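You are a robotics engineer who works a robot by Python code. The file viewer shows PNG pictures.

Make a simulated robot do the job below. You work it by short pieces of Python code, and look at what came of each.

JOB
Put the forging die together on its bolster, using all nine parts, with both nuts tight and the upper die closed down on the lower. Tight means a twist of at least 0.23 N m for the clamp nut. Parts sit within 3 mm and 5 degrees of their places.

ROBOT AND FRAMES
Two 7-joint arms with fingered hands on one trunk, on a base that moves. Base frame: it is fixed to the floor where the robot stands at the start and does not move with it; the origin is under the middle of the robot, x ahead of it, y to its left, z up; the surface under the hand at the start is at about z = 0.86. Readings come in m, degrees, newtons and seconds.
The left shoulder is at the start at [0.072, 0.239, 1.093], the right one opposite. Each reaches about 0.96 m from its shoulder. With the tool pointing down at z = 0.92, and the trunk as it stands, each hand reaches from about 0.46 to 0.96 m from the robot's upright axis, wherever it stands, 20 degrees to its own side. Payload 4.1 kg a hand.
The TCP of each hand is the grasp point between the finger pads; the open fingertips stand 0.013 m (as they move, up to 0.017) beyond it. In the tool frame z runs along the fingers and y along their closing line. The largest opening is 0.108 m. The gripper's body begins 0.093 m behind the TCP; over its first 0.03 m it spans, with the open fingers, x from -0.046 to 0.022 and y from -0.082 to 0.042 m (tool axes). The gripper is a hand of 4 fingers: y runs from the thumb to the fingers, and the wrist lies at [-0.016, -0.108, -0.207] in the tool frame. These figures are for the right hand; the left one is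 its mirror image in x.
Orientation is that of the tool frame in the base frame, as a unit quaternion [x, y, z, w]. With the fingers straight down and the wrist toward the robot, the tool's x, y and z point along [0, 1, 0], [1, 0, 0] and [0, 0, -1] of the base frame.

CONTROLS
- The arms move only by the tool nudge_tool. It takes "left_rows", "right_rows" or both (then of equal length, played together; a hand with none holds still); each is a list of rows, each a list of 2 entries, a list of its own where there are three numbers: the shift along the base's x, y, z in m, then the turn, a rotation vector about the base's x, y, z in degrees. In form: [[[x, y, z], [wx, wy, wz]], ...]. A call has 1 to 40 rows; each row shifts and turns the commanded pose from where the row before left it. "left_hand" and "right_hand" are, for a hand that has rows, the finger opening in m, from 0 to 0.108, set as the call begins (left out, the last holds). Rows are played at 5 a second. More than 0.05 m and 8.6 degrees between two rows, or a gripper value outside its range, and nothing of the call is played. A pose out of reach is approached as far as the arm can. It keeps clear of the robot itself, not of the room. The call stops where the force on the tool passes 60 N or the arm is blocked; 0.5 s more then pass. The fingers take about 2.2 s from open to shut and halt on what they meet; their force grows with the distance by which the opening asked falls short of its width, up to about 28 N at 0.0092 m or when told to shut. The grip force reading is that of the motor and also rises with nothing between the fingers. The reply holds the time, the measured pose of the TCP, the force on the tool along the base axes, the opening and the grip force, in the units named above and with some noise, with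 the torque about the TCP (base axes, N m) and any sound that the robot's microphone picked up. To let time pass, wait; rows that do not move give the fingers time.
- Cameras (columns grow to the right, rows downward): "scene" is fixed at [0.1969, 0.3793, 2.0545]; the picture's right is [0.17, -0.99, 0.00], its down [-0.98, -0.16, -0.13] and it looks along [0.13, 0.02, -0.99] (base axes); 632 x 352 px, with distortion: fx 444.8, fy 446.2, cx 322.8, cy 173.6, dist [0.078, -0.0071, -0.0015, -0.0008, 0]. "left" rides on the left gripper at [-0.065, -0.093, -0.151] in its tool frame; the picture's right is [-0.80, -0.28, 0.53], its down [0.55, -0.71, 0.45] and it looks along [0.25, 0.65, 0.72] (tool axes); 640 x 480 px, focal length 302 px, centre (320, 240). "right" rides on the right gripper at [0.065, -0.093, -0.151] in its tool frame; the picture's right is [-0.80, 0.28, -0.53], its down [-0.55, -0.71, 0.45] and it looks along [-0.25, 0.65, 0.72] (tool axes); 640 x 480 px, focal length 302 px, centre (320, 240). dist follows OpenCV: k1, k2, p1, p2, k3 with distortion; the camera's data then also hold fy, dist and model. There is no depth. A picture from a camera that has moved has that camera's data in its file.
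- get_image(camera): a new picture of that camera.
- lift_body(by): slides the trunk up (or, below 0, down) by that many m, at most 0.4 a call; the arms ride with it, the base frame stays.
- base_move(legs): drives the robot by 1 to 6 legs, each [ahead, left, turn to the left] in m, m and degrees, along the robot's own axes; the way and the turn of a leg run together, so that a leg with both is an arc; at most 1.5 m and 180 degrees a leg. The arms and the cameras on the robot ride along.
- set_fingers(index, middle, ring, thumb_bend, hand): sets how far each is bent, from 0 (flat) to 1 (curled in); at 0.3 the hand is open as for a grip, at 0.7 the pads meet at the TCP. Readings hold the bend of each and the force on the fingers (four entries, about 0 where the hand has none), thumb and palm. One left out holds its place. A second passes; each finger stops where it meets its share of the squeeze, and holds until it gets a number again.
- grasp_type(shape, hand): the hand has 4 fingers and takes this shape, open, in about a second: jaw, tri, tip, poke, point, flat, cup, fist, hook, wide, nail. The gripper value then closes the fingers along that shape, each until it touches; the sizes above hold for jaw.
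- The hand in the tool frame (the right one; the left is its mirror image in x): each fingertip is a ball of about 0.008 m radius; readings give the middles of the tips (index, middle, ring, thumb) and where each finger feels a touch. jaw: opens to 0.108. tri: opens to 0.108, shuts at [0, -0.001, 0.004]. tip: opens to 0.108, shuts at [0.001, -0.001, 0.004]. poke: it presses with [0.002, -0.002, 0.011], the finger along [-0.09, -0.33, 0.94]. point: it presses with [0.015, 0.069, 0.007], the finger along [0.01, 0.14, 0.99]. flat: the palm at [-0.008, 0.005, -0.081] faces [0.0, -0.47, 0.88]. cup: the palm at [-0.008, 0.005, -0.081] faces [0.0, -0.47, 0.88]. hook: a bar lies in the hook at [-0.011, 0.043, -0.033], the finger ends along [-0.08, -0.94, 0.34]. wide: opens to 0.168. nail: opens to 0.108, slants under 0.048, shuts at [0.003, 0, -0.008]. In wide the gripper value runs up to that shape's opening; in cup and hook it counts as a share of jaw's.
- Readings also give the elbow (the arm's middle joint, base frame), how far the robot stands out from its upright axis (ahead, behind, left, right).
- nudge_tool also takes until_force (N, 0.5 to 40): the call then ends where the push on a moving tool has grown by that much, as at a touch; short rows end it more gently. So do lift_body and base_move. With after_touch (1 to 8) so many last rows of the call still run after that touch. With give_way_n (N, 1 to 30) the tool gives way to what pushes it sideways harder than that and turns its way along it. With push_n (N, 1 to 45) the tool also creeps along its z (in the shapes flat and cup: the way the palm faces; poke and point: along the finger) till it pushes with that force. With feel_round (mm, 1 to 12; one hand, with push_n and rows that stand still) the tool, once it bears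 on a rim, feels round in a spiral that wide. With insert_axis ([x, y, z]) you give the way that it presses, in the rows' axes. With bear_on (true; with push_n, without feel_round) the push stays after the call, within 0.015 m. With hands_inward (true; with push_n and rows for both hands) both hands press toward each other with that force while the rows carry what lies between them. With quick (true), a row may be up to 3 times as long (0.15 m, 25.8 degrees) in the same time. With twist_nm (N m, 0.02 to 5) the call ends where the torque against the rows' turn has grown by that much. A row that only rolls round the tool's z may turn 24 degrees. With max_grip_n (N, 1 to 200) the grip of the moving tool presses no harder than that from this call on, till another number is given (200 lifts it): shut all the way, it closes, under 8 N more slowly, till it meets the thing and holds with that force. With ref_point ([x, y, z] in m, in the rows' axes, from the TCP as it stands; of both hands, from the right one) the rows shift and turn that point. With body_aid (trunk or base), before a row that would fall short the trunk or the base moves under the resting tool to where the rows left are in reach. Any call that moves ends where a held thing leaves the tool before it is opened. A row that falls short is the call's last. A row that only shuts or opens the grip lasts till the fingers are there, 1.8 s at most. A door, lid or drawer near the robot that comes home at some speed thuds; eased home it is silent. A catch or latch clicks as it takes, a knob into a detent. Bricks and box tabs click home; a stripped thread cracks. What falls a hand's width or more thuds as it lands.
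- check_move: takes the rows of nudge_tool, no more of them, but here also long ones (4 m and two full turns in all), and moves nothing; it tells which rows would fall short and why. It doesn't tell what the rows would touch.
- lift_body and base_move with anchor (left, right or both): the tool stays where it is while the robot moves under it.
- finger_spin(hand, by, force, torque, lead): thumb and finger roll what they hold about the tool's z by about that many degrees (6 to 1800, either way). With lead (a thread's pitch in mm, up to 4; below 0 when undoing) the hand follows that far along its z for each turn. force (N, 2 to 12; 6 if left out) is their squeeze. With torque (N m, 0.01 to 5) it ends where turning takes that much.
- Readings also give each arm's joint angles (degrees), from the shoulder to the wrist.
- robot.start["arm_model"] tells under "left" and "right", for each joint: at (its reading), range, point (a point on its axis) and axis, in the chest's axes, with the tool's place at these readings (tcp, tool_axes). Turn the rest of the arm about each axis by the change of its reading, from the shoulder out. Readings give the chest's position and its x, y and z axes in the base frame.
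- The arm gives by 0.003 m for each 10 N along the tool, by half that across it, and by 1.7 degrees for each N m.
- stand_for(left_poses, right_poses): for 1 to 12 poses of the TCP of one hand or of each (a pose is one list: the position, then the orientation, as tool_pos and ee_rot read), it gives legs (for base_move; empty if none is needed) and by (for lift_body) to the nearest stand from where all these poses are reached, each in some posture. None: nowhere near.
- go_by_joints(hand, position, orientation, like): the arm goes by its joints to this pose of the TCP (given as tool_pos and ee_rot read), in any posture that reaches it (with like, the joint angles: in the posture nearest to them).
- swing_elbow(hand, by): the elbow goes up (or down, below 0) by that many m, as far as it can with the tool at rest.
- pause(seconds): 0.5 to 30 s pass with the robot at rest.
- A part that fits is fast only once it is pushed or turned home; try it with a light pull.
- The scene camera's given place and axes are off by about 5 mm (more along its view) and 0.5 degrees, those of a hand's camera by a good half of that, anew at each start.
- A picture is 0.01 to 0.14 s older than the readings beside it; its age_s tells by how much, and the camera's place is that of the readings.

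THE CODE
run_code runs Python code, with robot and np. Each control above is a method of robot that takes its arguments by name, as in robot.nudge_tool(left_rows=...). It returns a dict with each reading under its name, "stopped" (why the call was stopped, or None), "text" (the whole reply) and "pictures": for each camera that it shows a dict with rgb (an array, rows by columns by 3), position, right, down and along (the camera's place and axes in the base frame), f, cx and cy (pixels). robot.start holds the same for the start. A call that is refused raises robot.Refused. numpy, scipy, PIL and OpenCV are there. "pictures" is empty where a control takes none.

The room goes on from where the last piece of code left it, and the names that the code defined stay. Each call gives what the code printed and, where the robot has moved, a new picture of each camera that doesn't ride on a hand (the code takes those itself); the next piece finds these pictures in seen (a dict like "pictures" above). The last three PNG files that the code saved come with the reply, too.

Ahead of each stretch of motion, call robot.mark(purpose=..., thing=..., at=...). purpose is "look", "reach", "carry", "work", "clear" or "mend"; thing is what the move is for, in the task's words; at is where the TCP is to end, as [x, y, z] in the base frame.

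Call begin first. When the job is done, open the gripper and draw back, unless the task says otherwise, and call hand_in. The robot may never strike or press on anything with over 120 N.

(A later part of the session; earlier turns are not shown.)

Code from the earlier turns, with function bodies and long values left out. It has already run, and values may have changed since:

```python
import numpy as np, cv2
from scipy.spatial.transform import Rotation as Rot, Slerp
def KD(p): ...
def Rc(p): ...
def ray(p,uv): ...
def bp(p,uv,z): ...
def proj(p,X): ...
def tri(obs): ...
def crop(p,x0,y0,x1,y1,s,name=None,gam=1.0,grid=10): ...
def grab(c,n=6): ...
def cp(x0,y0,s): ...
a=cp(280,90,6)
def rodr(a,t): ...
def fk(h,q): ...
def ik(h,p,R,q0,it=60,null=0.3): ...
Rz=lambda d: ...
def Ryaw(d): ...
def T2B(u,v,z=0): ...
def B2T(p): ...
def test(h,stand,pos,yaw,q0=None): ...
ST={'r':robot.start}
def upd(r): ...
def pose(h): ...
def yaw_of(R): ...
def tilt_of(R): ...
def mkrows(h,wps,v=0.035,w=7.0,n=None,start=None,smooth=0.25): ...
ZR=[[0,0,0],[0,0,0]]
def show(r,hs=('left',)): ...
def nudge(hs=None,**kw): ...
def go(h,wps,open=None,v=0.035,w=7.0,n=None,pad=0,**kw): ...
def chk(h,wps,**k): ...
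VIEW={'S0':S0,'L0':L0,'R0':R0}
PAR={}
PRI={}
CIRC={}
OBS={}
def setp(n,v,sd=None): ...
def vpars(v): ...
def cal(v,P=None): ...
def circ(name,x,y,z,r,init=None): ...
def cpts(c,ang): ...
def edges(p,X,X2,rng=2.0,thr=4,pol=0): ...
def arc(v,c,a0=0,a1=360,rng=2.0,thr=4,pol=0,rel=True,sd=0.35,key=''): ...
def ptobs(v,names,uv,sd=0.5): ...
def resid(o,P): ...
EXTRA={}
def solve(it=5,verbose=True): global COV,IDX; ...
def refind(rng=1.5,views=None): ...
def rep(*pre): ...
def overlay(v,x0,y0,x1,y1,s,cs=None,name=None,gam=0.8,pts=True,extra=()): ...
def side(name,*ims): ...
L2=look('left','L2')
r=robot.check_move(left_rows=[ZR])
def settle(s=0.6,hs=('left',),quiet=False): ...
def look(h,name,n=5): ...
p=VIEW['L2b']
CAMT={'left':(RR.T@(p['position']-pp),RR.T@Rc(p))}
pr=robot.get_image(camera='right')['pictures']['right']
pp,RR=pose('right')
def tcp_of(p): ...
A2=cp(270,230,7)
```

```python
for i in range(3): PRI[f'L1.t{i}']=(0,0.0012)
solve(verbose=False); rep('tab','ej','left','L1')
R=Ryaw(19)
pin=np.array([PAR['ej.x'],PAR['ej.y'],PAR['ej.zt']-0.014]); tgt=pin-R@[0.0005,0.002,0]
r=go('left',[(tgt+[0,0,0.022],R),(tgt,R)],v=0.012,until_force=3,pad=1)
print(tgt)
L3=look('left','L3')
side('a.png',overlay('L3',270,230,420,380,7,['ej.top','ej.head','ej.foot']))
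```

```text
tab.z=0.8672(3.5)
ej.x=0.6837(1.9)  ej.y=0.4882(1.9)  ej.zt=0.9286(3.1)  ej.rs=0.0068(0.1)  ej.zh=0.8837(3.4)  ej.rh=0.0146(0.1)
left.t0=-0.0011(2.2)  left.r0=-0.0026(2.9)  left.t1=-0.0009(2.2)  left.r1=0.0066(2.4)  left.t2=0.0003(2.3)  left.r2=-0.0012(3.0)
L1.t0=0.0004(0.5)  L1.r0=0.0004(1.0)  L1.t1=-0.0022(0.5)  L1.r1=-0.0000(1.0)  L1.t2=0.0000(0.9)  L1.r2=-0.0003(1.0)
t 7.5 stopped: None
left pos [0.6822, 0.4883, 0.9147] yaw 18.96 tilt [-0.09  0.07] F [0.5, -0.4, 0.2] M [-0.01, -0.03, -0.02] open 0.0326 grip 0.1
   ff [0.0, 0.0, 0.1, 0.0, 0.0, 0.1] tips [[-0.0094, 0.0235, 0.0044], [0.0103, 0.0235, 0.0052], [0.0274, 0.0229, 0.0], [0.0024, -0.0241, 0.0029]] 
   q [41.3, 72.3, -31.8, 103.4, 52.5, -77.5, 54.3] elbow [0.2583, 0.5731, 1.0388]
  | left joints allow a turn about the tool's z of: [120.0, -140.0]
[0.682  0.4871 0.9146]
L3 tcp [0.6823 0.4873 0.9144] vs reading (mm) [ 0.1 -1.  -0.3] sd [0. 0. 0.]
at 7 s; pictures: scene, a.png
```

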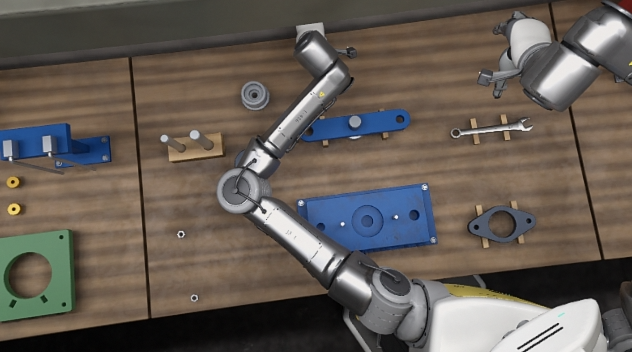

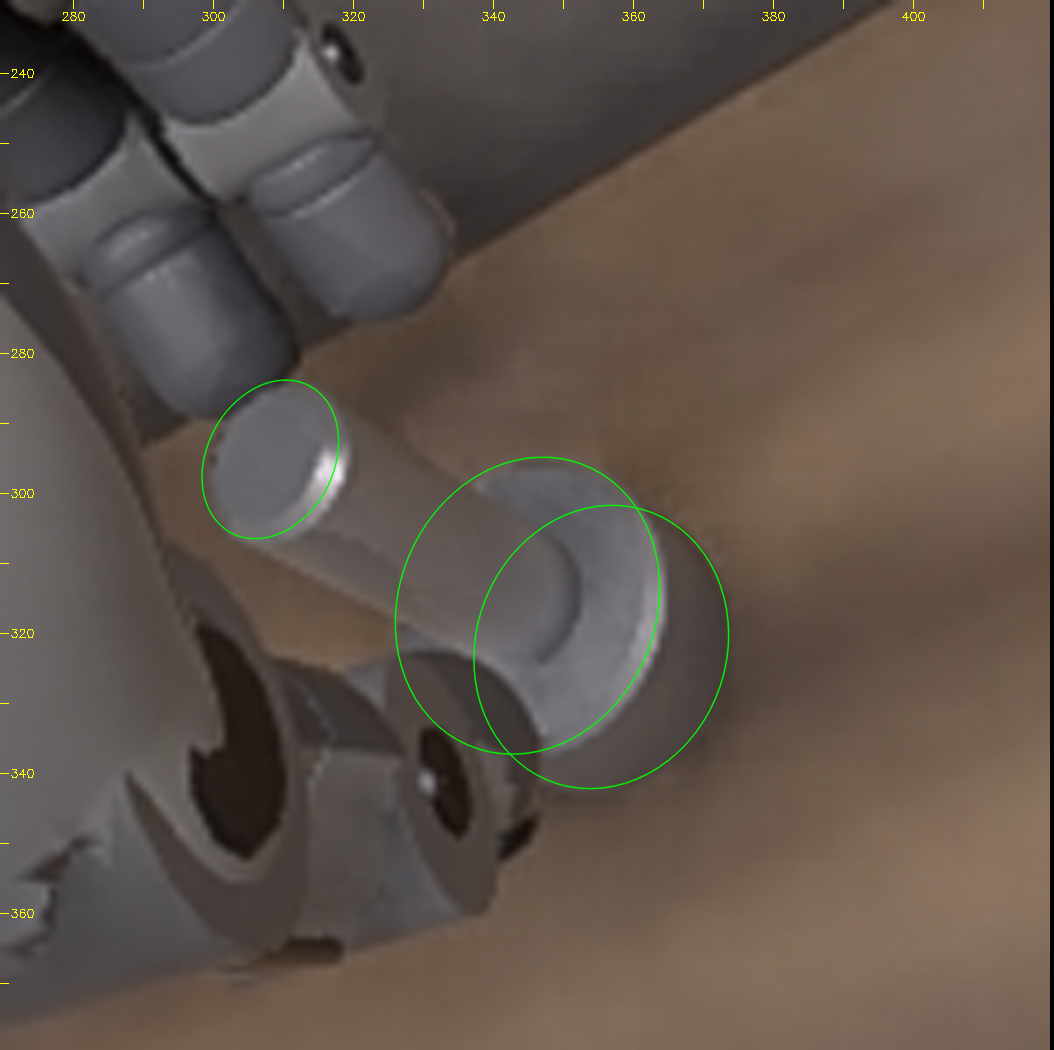

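```python
arc('L3','ej.top',0,360,2); arc('L3','ej.head',-20,120,2); arc('L3','ej.foot',-50,60,1.5,2.5)
solve(verbose=False);refind(views=['L3']);solve(verbose=3); rep('tab','ej','left','L3')
r=nudge(left_rows=[ZR],left_hand=0.0,max_grip_n=12)
L4=look('left','L4')
side('a.png',overlay('L3',270,230,400,380,6,['ej.top','ej.head','ej.foot']),overlay('L4',270,230,400,380,6,['ej.top','ej.head','ej.foot']))
```

```text
L3/ej.top:0.28(59) L3/ej.head:0.41(41) L3/ej.foot:0.43(25)
tab.z=0.8652(3.2)
ej.x=0.6836(1.9)  ej.y=0.4879(1.9)  ej.zt=0.9269(2.9)  ej.rs=0.0069(0.1)  ej.zh=0.8816(3.1)  ej.rh=0.0147(0.1)
left.t0=-0.0007(2.2)  left.r0=-0.0042(2.6)  left.t1=-0.0010(2.2)  left.r1=0.0081(2.2)  left.t2=-0.0001(2.3)  left.r2=-0.0024(2.8)
L3.t0=-0.0002(0.2)  L3.r0=0.0005(0.9)  L3.t1=-0.0001(0.2)  L3.r1=-0.0002(0.9)  L3.t2=-0.0000(0.2)  L3.r2=-0.0001(1.0)
t 9.4 stopped: None
left pos [0.6822, 0.4882, 0.9149] yaw 18.96 tilt [-0.09  0.07] F [-1.2, -0.8, -0.3] M [0.01, 0.02, 0.0] open 0.0046 grip 8.6
   ff [3.9, 6.2, 0.0, 0.1, 8.2, 0.1] tips [[-0.0079, 0.0071, 0.0039], [0.0101, 0.0103, 0.0053], [0.0271, 0.0033, -0.0007], [0.0001, -0.0118, 0.0033]] 
   q [41.3, 72.3, -31.8, 103.4, 52.5, -77.5, 54.2] elbow [0.2583, 0.5731, 1.0388]
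  | left_touch: [[-0.0045, 0.0053, 0.0041], [0.0066, 0.0057, 0.0049], -, [0.0002, -0.0065, 0.003]]
  | left joints allow a turn about the tool's z of: [120.0, -140.0]
L4 tcp [0.6823 0.4872 0.9145] vs reading (mm) [ 0.1 -1.  -0.4] sd [0. 0. 0.]
at 9 s; pictures: scene, a.png
```

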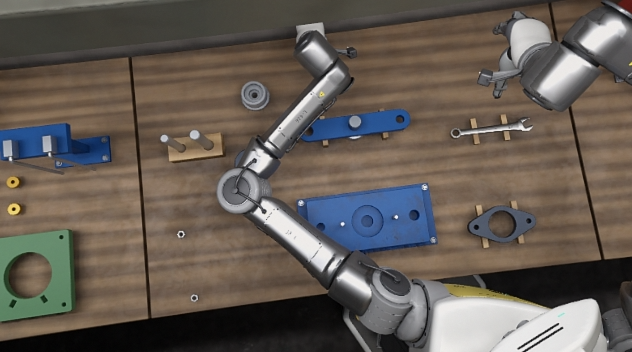

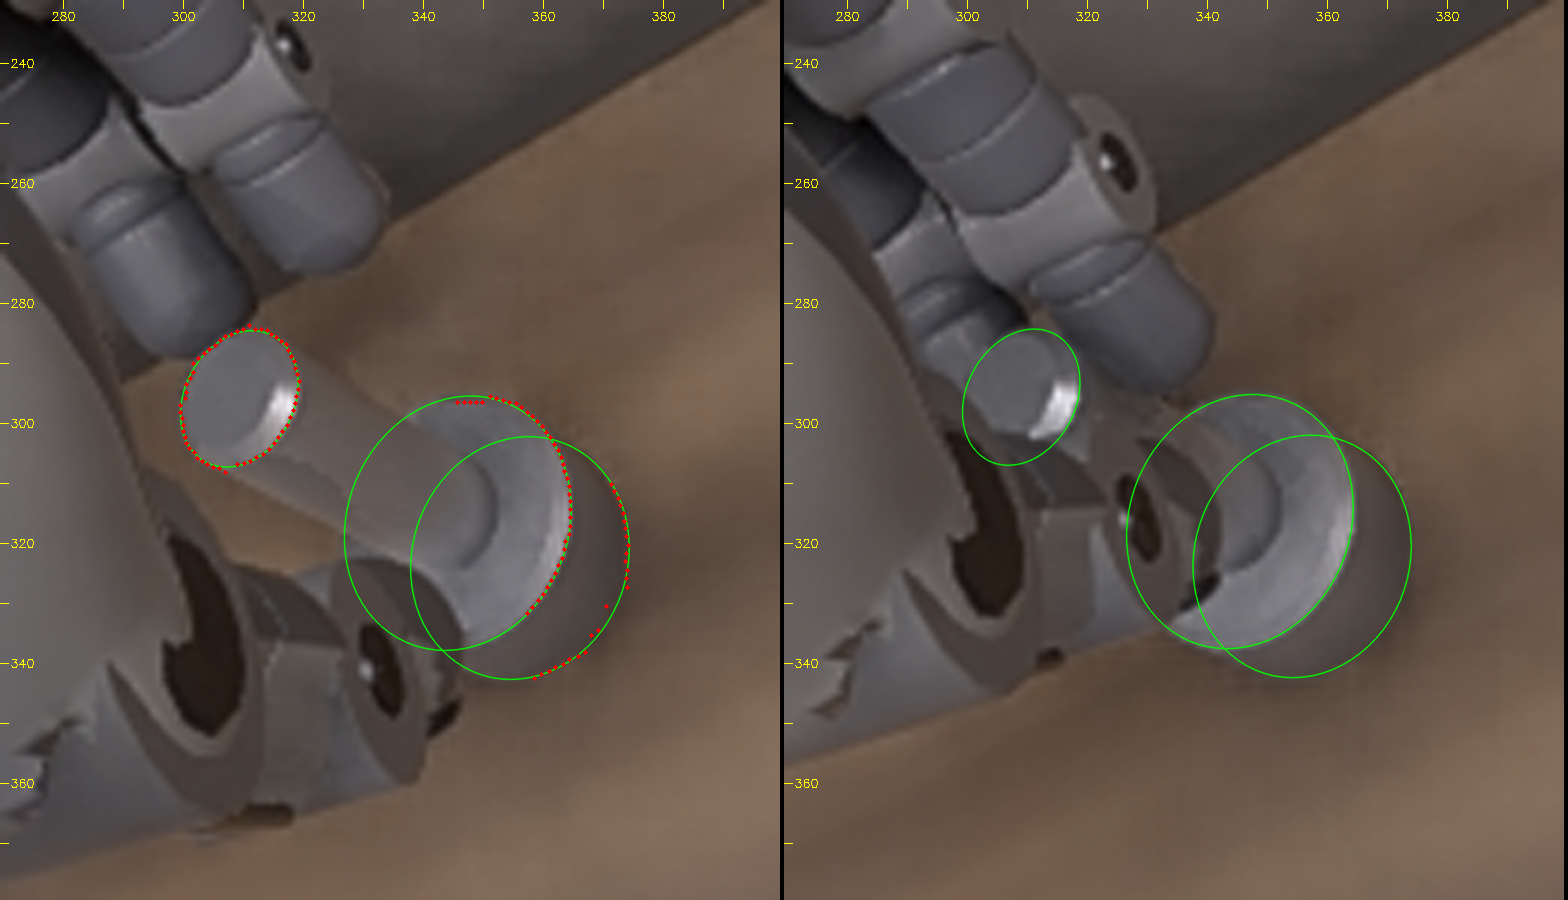

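```python
def touches(h):
    import re
    for l in ST['r']['text'].split('\n'):
        if l.startswith(h+'_touch'):
            return [np.array(eval(m)) for m in re.findall(r'\[[-0-9., e]+\]',l)]
    return []
def circ3(T):
    T=np.array(T)[:,:2]; s=np.linalg.lstsq(np.c_[2*T,np.ones(len(T))],(T**2).sum(1),rcond=None)[0]; return s[:2],np.sqrt(s[2]+s[:2]@s[:2])
cT,rT=circ3(touches('left')); print(cT,rT)
pw=L4['tcp']+L4['Rt']@np.r_[cT,0.004]; print(pw)
EXTRA['ejtouch']=(lambda P,pw=pw:(np.array([P['ej.x'],P['ej.y']])-pw[:2])/0.0008,['ej.x','ej.y'])
solve(verbose=False); rep('tab','ej','left')
pl,_=pose('left')
wl=[(pl+[0,0,0.035]+T2B(-0.003,0,0),Ryaw(19)),(np.array([0.62,0.42,1.05]),Ryaw(10)),(np.array([0.54,0.20,1.10]),Ryaw(-8))]
rl=mkrows('left',wl); rrw=mkrows('right',[(np.array([0.50,-0.36,1.10]),Ryaw(7))],n=len(rl))
print(len(rl),max(np.linalg.norm(x[0]) for x in rrw))
print(robot.check_move(left_rows=rl,right_rows=rrw)['text'])
```

```text
[0.0012 0.0007] 0.007314526363228676
[0.6826 0.4886 0.9105]
tab.z=0.8650(3.1)
ej.x=0.6828(0.7)  ej.y=0.4885(0.7)  ej.zt=0.9268(2.9)  ej.rs=0.0069(0.1)  ej.zh=0.8815(3.0)  ej.rh=0.0147(0.1)
left.t0=-0.0013(1.7)  left.r0=-0.0044(2.3)  left.t1=-0.0001(1.4)  left.r1=0.0087(1.9)  left.t2=-0.0002(2.0)  left.r2=-0.0022(2.7)
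15 0.0398858109681131
every row is in reach
left fingertips at the last pose, as now bent (base frame): [[0.547, 0.19, 1.097], [0.552, 0.208, 1.096], [0.547, 0.226, 1.101], [0.529, 0.201, 1.098]]
right fingertips at the last pose, as now bent (base frame): [[0.559, -0.345, 1.097], [0.562, -0.363, 1.097], [0.564, -0.381, 1.101], [0.44, -0.375, 1.099]]
at 9 s; pictures: scene
```

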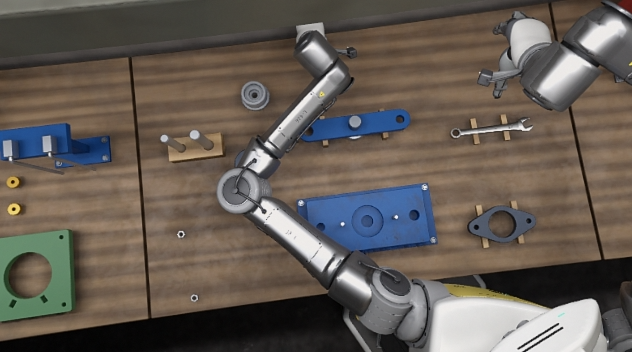

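```python
robot.mark(purpose='carry',thing='ejector pin',at=[0.248,0.271,0.93])
r=nudge(left_rows=rl+[ZR],right_rows=rrw+[ZR])
L5=look('left','L5'); R1=look('right','R1'); S2=look('scene','S2',12)
crop(L5,0,0,640,480,2,'a.png',0.8,20); crop(R1,0,0,640,480,2,'b.png',0.8,20)
```

```text
t 13.9 stopped: None
left pos [0.5421, 0.1975, 1.0989] yaw -7.87 tilt [-0.01 -0.16] F [0.7, 0.0, -1.4] M [-0.01, 0.01, 0.01] open 0.0038 grip 11.6
   ff [8.8, 11.1, 0.0, 0.0, 9.6, 0.1] tips [[-0.0074, 0.0057, 0.0036], [0.0102, 0.0109, 0.0053], [0.0271, 0.0033, -0.0007], [-0.0009, -0.0108, 0.0023]] 
   q [72.6, 67.1, -33.4, 135.3, 78.8, -100.7, 70.5] elbow [0.3442, 0.5181, 1.1419]
right pos [0.4988, -0.3596, 1.1012] yaw 7.13 tilt [0.06 0.41] F [-0.1, -0.1, -1.1] M [-0.02, 0.01, 0.0] open 0.1078 grip 0.1
   ff [0.0, 0.0, 0.1, 0.1, 0.0, 0.0] tips [[0.0088, 0.0609, 0.0044], [-0.0105, 0.0622, 0.003], [-0.0274, 0.0622, -0.0004], [-0.0069, -0.0608, 0.0015]] 
   q [72.8, 103.6, -46.9, 113.4, -81.0, 71.6, -152.7] elbow [0.141, -0.5945, 1.2277]
  | left_touch: [[-0.0039, 0.0049, 0.0044], [0.007, 0.0068, 0.0054], -, [0.0015, -0.005, 0.0026]]
  | left joints allow a turn about the tool's z of: [230.0, -150.0]
  | right joints allow a turn about the tool's z of: [330.0, -10.0]
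L5 tcp [0.5405 0.1985 1.098 ] vs reading (mm) [-1.6  1.  -0.9] sd [0. 0. 0.]
R1 tcp [ 0.4978 -0.3601  1.1029] vs reading (mm) [-1.  -0.5  1.7] sd [0. 0. 0.]
at 14 s; pictures: scene, a.png, b.png
```

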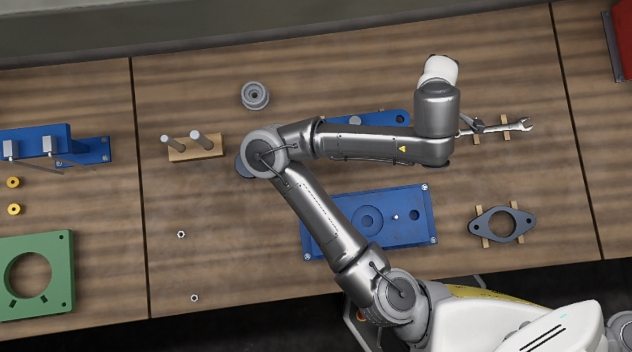

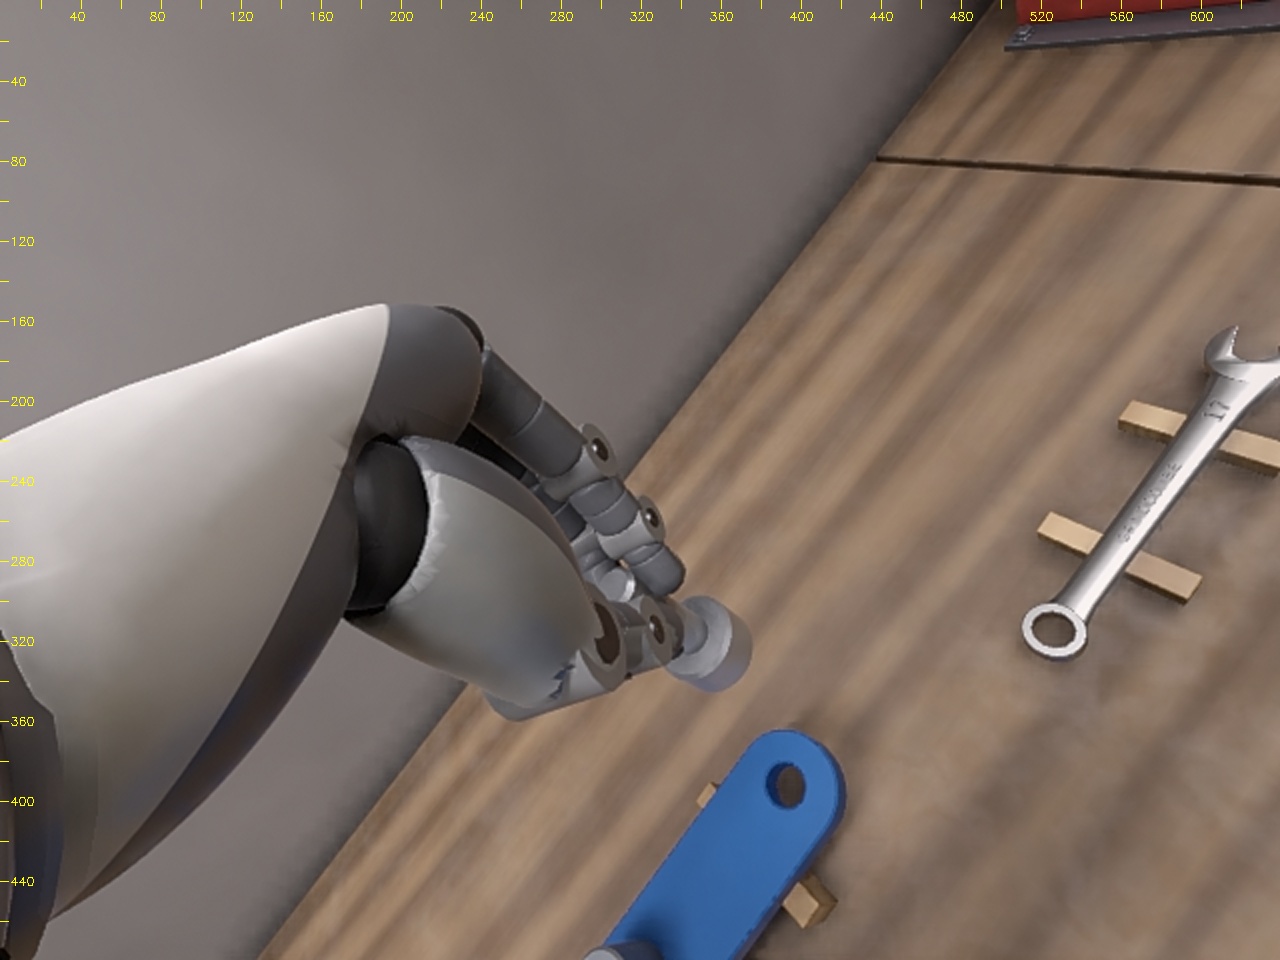

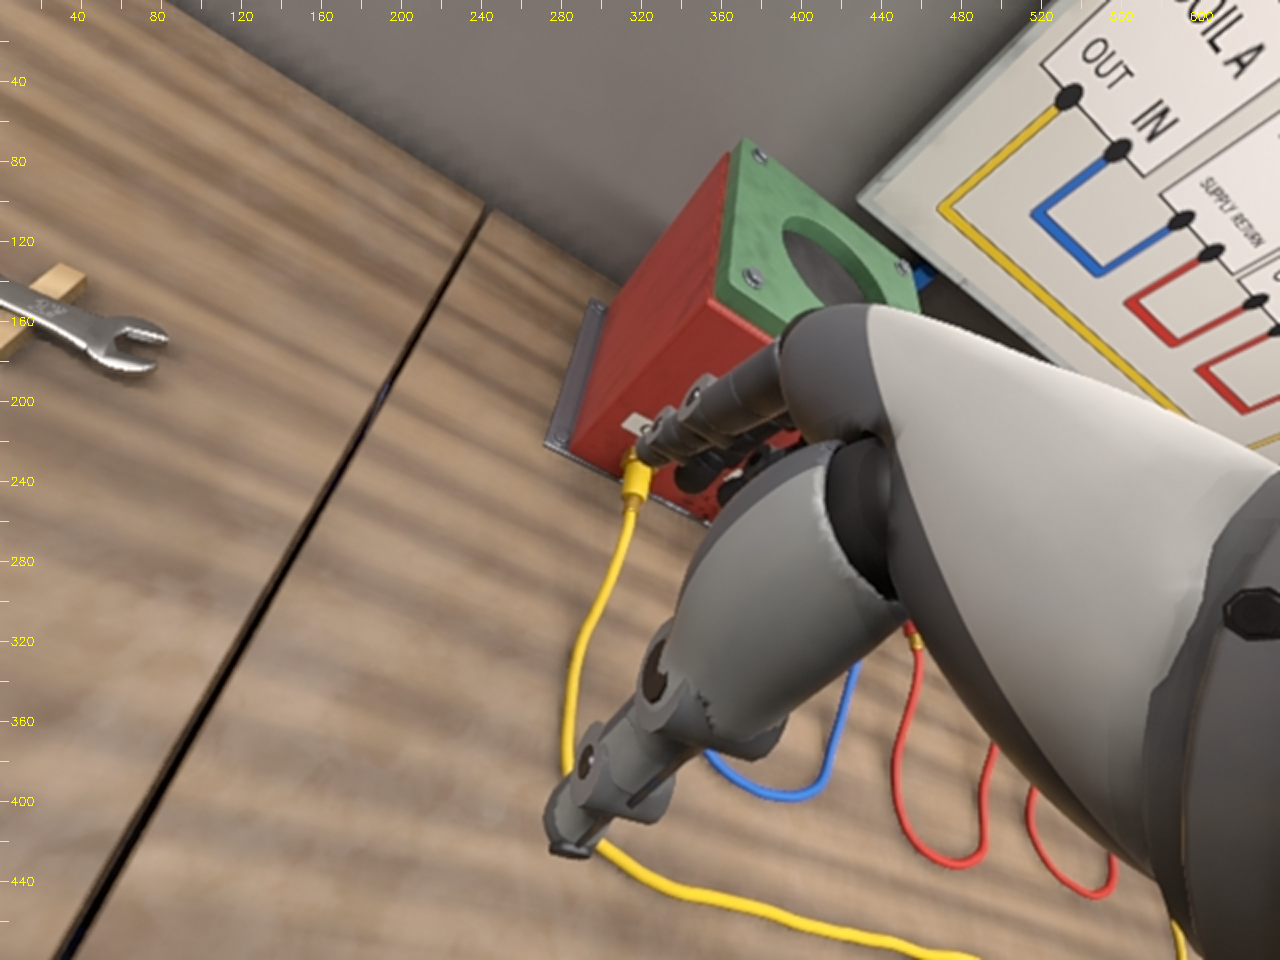

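```python
VIEW['L0']['rd']=np.array(robot.start['left_tool_pos']);VIEW['R0']['rd']=np.array(robot.start['right_tool_pos'])
VIEW['L1']['rd']=np.array([0.6384,0.4702,1.0086]);VIEW['L2b']['rd']=np.array([0.6696,0.4845,0.9557]);VIEW['L3']['rd']=np.array([0.6822,0.4883,0.9147]);VIEW['L4']['rd']=np.array([0.6822,0.4882,0.9149])
VIEW['L5']['rd']=pose('left')[0];VIEW['R1']['rd']=pose('right')[0]
def look(h,name,n=5):
    p=grab(h,n); VIEW[name]=p
    if h!='scene':
        p['tcp'],p['Rt']=tcp_of(p); p['tips']=np.array(ST['r'][h+'_fingertips']); p['rd'],p['rdR']=pose(h); p['q']=np.array(ST['r'][h+'_joint angles']); p['reading']={k:v for k,v in ST['r'].items() if k!='pictures'}
        print(name,'tcp',p['tcp'],'vs reading (mm)',((p['tcp']-p['rd'])*1000).round(1),'deg',np.degrees(Rot.from_matrix(p['Rt']@p['rdR'].T).as_rotvec()).round(2),'sd',p['sd'].max().round(5))
    return p
r=upd(robot.base_move(legs=[[-0.23,0.154,10]])); show(r,('left','right')); print(r['robot x, y, heading'])
if r['stopped'] is None:
    r=upd(robot.lift_body(by=0.28,anchor='both')); show(r,('left','right')); print(r['robot x, y, heading'],r['chest position'],r['trunk travel left (down, up)'])
L6=look('left','L6'); R2=look('right','R2'); S3=look('scene','S3',12)
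crop(L6,0,0,640,480,2,'a.png',0.8,20); crop(R2,0,0,640,480,2,'b.png',0.8,20)
```

```text
t 16.4 stopped: None
left pos [0.2675, 0.4201, 1.0976] yaw 1.78 tilt [ 0.17 -0.32] F [0.3, 0.5, -1.3] M [-0.01, 0.01, 0.01] open 0.0041 grip 11.5
   ff [5.6, 10.3, 0.1, 0.0, 9.7, 0.0] tips [[-0.0101, 0.0055, 0.0035], [0.011, 0.0102, 0.0057], [0.0271, 0.0033, -0.0007], [-0.0009, -0.0108, 0.0023]] 
   q [72.3, 67.3, -33.2, 135.5, 78.4, -100.3, 70.6] elbow [0.0167, 0.7033, 1.1411]
right pos [0.3191, -0.1372, 1.101] yaw 16.99 tilt [0.02 0.41] F [-0.5, -0.2, 0.3] M [-0.05, 0.02, -0.02] open 0.1078 grip 0.2
   ff [0.0, 0.1, 0.0, 0.1, 0.0, 0.0] tips [[0.0088, 0.0609, 0.0044], [-0.0105, 0.0622, 0.003], [-0.0274, 0.0622, -0.0004], [-0.0069, -0.0608, 0.0015]] 
   q [72.7, 103.5, -47.0, 113.3, -81.1, 71.5, -152.8] elbow [0.0098, -0.4289, 1.2278]
  | left_touch: [[-0.0052, 0.0039, 0.004], [0.008, 0.0059, 0.0045], -, [0.001, -0.005, 0.0035]]
[-0.2308, 0.1363, 9.8]
t 21.4 stopped: None
left pos [0.267, 0.4202, 1.0974] yaw 1.78 tilt [ 0.17 -0.32] F [0.7, 0.6, -1.3] M [0.02, 0.03, 0.03] open 0.0045 grip 12.5
   ff [5.2, 10.4, 0.0, 0.1, 9.6, 0.0] tips [[-0.0088, 0.0063, 0.0032], [0.0114, 0.0106, 0.0043], [0.0271, 0.0033, -0.0007], [-0.0009, -0.0108, 0.0023]] 
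   q [39.8, 60.4, -53.1, 138.2, 32.6, -83.4, 71.1] elbow [-0.0396, 0.7044, 1.2485]
right pos [0.3187, -0.1372, 1.0998] yaw 16.99 tilt [0.02 0.41] F [0.3, 0.4, 0.8] M [-0.02, 0.0, -0.03] open 0.1078 grip 0.1
   ff [0.0, 0.0, 0.1, 0.1, 0.0, 0.0] tips [[0.0088, 0.0609, 0.0044], [-0.0105, 0.0622, 0.003], [-0.0274, 0.0622, -0.0004], [-0.0069, -0.0608, 0.0015]] 
   q [49.4, 96.2, -62.0, 123.1, -118.0, 43.5, -131.1] elbow [0.0406, -0.4336, 1.4375]
  | left_touch: [[-0.004, 0.0042, 0.004], [0.0078, 0.0055, 0.0041], -, [0.0018, -0.0052, 0.0021]]
[-0.2307, 0.1363, 9.8] [-0.2294, 0.1333, 1.3731] [-0.881, 0.059]
L6 tcp [0.2649 0.4209 1.0974] vs reading (mm) [-2.1  0.7 -0. ] deg [ 0.06 -0.15  0.13] sd 0.0
R2 tcp [ 0.3188 -0.1382  1.1018] vs reading (mm) [ 0.1 -1.   2. ] deg [-0.01 -0.07  0.04] sd 0.0
at 21 s; pictures: scene, a.png, b.png
```

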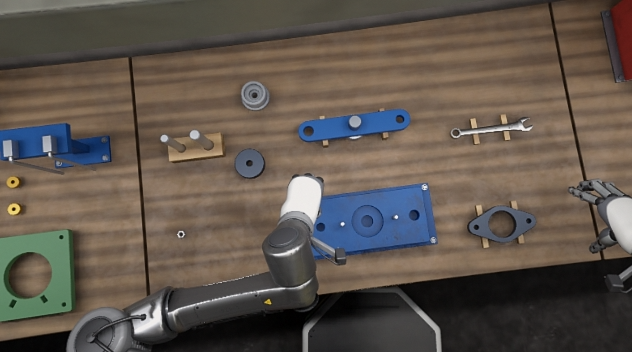

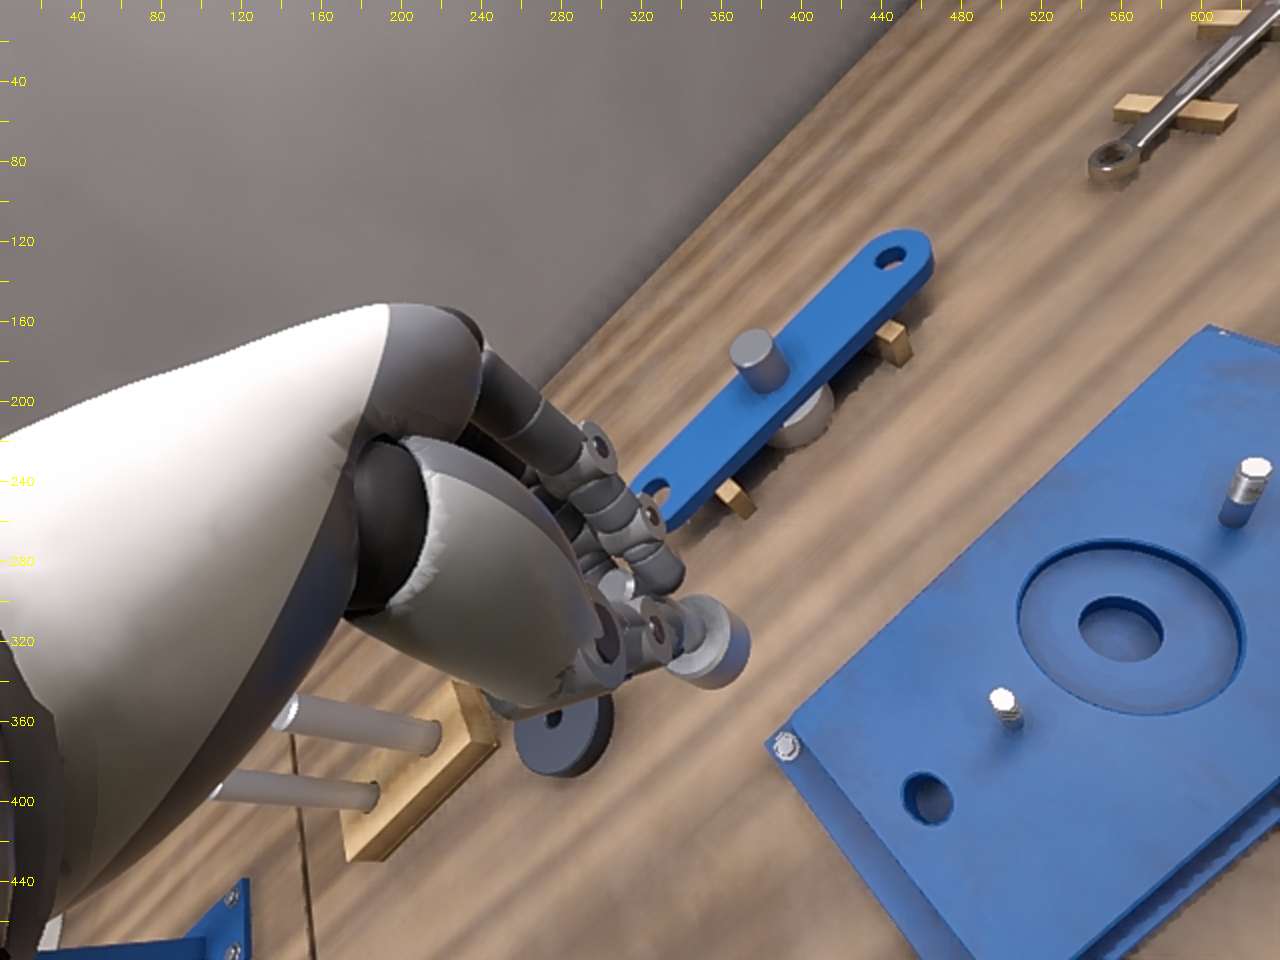

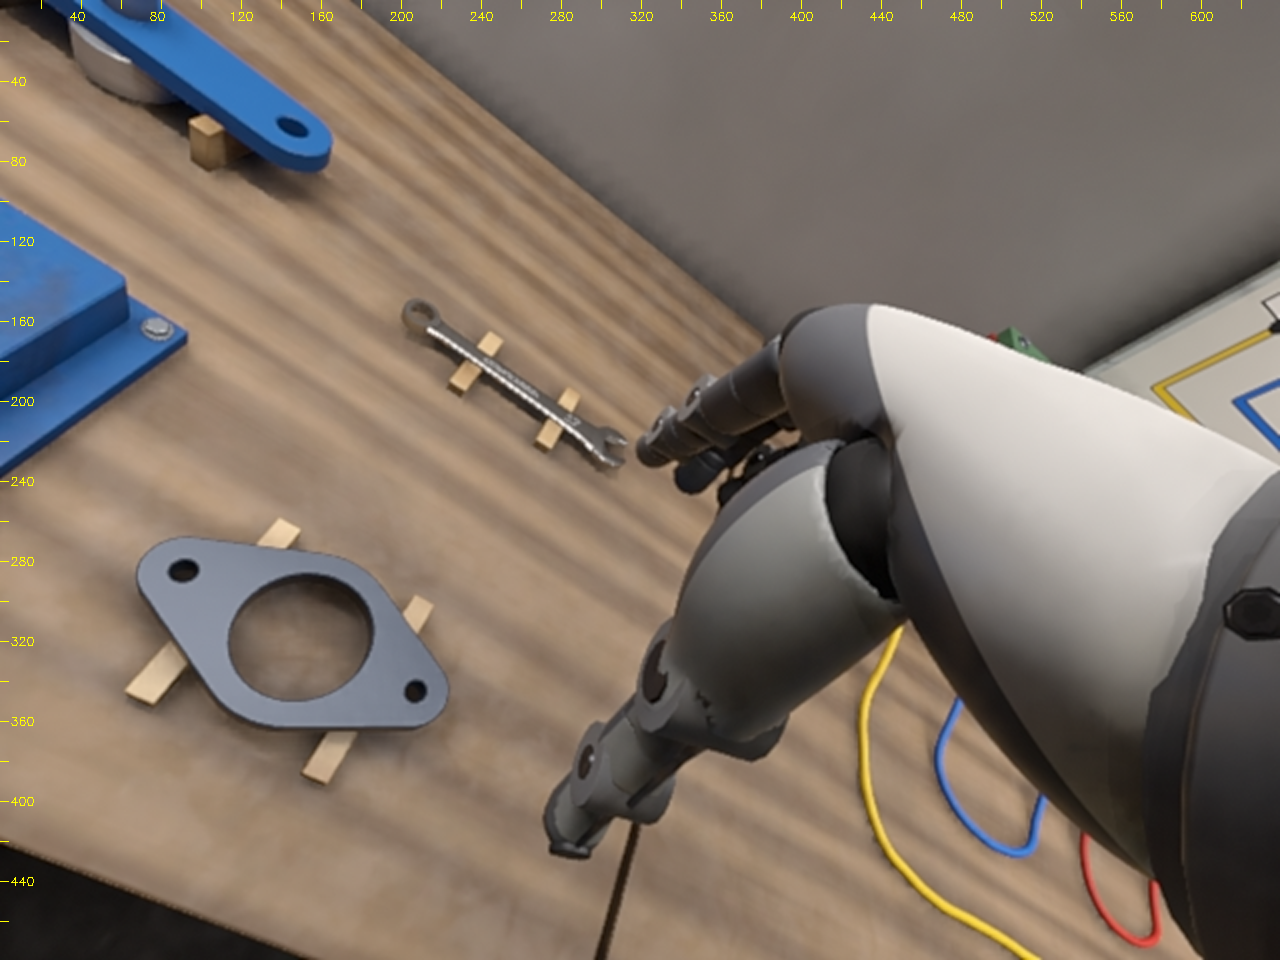

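```python
setp('alpha',0.0,0.7)
for i,s in enumerate((0.003,0.003,0.004)): setp(f'odo.{i}',0,s)
OLD={'L0','L1','L2','L2a','L2b','L3','L4','L5','R0','R1'}
_vp=vpars
def vpars(v):
    cam=VIEW[v]['cam']; ns=[f'{cam}.t{i}' for i in range(3)]+[f'{cam}.r{i}' for i in range(3)]
    if cam!='scene':
        for i in range(3):
            if f'{v}.t{i}' not in PAR: setp(f'{v}.t{i}',0,0.0004); setp(f'{v}.r{i}',0,np.radians(0.06))
        ns+=[f'{v}.t{i}' for i in range(3)]+[f'{v}.r{i}' for i in range(3)]+['alpha']
        if v in OLD: ns+=['odo.0','odo.1','odo.2']
    return ns
def cal(v,P=None):
    P=P or PAR; p=VIEW[v]; ns=vpars(v); x=np.array([P[n] for n in ns]); d=x[:6]+(x[6:12] if len(x)>6 else 0)
    if 'R_' not in p: p['R_']=Rc(p)
    R=p['R_']; q=dict(p); pos=p['position']+R@d[:3]; R2=R@Rot.from_rotvec(d[3:]).as_matrix()
    if len(x)>6 and 'rd' in p: pos=pos+x[12]*(p['rd']-p['tcp'])
    if v in OLD:
        c0=np.array([0.5,0.35,0]); M=Rz(np.degrees(x[15])); pos=c0+M@(pos-c0)+[x[13],x[14],0]; R2=M@R2
    q['position']=pos; q['right'],q['down'],q['along']=R2.T; return q
del EXTRA['ejtouch']
def f_ej(P):
    c0=np.array([0.5,0.35,0]); w=pw+P['alpha']*(VIEW['L4']['rd']-VIEW['L4']['tcp']); w=c0+Rz(np.degrees(P['odo.2']))@(w-c0)+[P['odo.0'],P['odo.1'],0]
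    return (np.array([P['ej.x'],P['ej.y']])-w[:2])/0.0008
EXTRA['ejtouch']=(f_ej,['ej.x','ej.y','alpha','odo.0','odo.1','odo.2'])
h2=cp(0,0,2)
def newc(name,names,obs,r,z0):
    X=tri([(cal(v),uv) for v,uv in obs])[0] if len(obs)>1 else bp(cal(obs[0][0]),obs[0][1],z0)
    if len(obs)>1: print(name,X)
    if z0 is not None and len(obs)>1: X=bp(cal(obs[0][0]),obs[0][1],z0)
    circ(name,*names,(*X,r))
    for v,uv in obs: ptobs(v,names[:3],uv,1.0)
newc('bo.rec',('bo.x','bo.y','bo.z','bo.rr'),[('L6',h2(1130,626)),('S0',a(526,786))],0.041,0.9)
newc('bo.hole',('bo.x','bo.y','bo.zr','bo.rh'),[('L6',h2(1121,629)),('S0',a(523,787))],0.016,0.895)
newc('bo.pL',('bo.Lx','bo.Ly','bo.z','bo.rL'),[('L6',h2(928,799)),('S0',a(244,823))],0.0105,0.9)
newc('bo.pR',('bo.Rx','bo.Ry','bo.z','bo.rR'),[('S0',a(805,750))],0.013,0.9)
newc('st.L',('st.Lx','st.Ly','st.z','st.r'),[('L6',h2(1003,699)),('S0',a(375,804))],0.0045,0.945)
newc('st.R',('st.Rx','st.Ry','st.z','st.r'),[('L6',h2(1255,467)),('S0',a(699,762))],0.0045,0.945)
newc('ri.c',('ri.x','ri.y','ri.z','ri.r'),[('R2',h2(301,637)),('S0',a(1334,804))],0.034,0.89)
newc('ri.L',('ri.Lx','ri.Ly','ri.z','ri.rh'),[('R2',h2(183,570)),('S0',a(1178,824))],0.006,0.89)
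newc('ri.R',('ri.Rx','ri.Ry','ri.z','ri.rh'),[('R2',h2(415,691)),('S0',a(1493,785))],0.006,0.89)
newc('sp',('sp.x','sp.y','sp.z','sp.r'),[('L5',h2(1054,627)),('S0',a(1055,259)),('R0',cp(0,280,4)(740,566)),('R2',h2(422,311)),('L6',h2(1113,155))],0.009,0.88)
for v,uv in (('L6',h2(752,349)),): ptobs(v,CIRC['up.knob'][:3],uv,1)
for v,uv in (('L6',h2(891,258)),('L5',h2(786,785)),('R2',h2(292,127))): ptobs(v,CIRC['up.hR'][:3],uv,1)
solve(verbose=26); rep('tab','bo','st','ri','sp','up','left','right','scene','alpha','odo')
overlay('L6',380,200,640,440,5,name='a.png'); overlay('R2',0,0,320,400,3,name='b.png'); overlay('S3',150,70,300,260,6,name='c.png')
```

```text
bo.rec [0.247  0.279  0.8992]
bo.hole [0.2474 0.2809 0.8949]
bo.pL [0.2134 0.3972 0.8958]
st.L [0.2284 0.3447 0.9581]
st.R [0.2669 0.2176 0.9566]
ri.c [ 0.2974 -0.0591  0.8935]
ri.L [0.2796 0.0036 0.893 ]
ri.R [ 0.3161 -0.1206  0.9001]
sp [0.5172 0.0835 0.8832]
L6/bo.x:2.56(1) S0/bo.x:0.14(1) L6/bo.x:0.41(1) S0/bo.x:0.16(1) L6/bo.Lx:0.08(1) S0/bo.Lx:0.31(1) S0/bo.Rx:0.00(1) L6/st.Lx:0.06(1) S0/st.Lx:0.28(1) L6/st.Rx:0.06(1) S0/st.Rx:0.35(1) R2/ri.x:0.06(1) S0/ri.x:0.16(1) R2/ri.Lx:0.09(1) S0/ri.Lx:0.68(1) R2/ri.Rx:0.15(1) S0/ri.Rx:0.58(1) L5/sp.x:0.64(1) S0/sp.x:0.25(1) R0/sp.x:0.57(1) R2/sp.x:0.47(1) L6/sp.x:0.21(1) L6/up.x:1.24(1) L6/up.Rx:0.23(1) L5/up.Rx:0.73(1) R2/up.Rx:0.19(1)
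tab.z=0.8654(2.8)
bo.x=0.2483(2.5)  bo.y=0.2805(2.4)  bo.z=0.8994(10.3)  bo.rr=0.0410(50.0)  bo.zr=0.8940(10.6)  bo.rh=0.0160(50.0)  bo.Lx=0.2145(1.8)  bo.Ly=0.3969(1.8)  bo.rL=0.0105(50.0)  bo.Rx=0.2836(3.2)  bo.Ry=0.1650(3.5)  bo.rR=0.0130(50.0)
st.Lx=0.2299(1.9)  st.Ly=0.3446(1.3)  st.z=0.9559(7.8)  st.r=0.0045(50.0)  st.Rx=0.2683(2.6)  st.Ry=0.2180(3.5)
right.t0=0.0021(2.1)  right.r0=-0.0029(3.8)  right.t1=0.0027(2.1)  right.r1=0.0032(4.1)  right.t2=0.0001(2.2)  right.r2=-0.0020(3.5)  ri.x=0.2980(1.9)  ri.y=-0.0592(1.7)  ri.z=0.8933(4.9)  ri.r=0.0340(50.0)  ri.Lx=0.2815(1.8)  ri.Ly=0.0033(2.0)  ri.rh=0.0060(50.0)  ri.Rx=0.3190(2.1)  ri.Ry=-0.1215(1.8)
sp.x=0.5185(1.9)  sp.y=0.0836(1.6)  sp.z=0.8821(3.2)  sp.r=0.0090(50.0)
up.x=0.4878(1.9)  up.y=0.3538(1.4)  up.zk=0.9519(3.2)  up.rk=0.0154(0.1)  up.Lx=0.4536(1.9)  up.Ly=0.4693(1.4)  up.z=0.9130(2.5)  up.rL=0.0136(0.1)  up.Rx=0.5237(1.8)  up.Ry=0.2381(1.4)  up.rR=0.0107(0.1)
left.t0=-0.0012(1.5)  left.r0=-0.0044(2.0)  left.t1=0.0003(1.3)  left.r1=0.0076(1.9)  left.t2=0.0005(1.8)  left.r2=-0.0020(2.2)
right.t0=0.0021(2.1)  right.r0=-0.0029(3.8)  right.t1=0.0027(2.1)  right.r1=0.0032(4.1)  right.t2=0.0001(2.2)  right.r2=-0.0020(3.5)
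scene.t0=0.0003(4.5)  scene.r0=0.0008(3.8)  scene.t1=-0.0006(4.5)  scene.r1=-0.0069(3.8)  scene.t2=0.0021(3.8)  scene.r2=0.0032(3.3)
alpha=0.3725(223.7)
odo.0=-0.0001(1.3)  odo.1=0.0003(1.2)  odo.2=0.0012(2.9)
at 21 s; pictures: a.png, b.png, c.png
```

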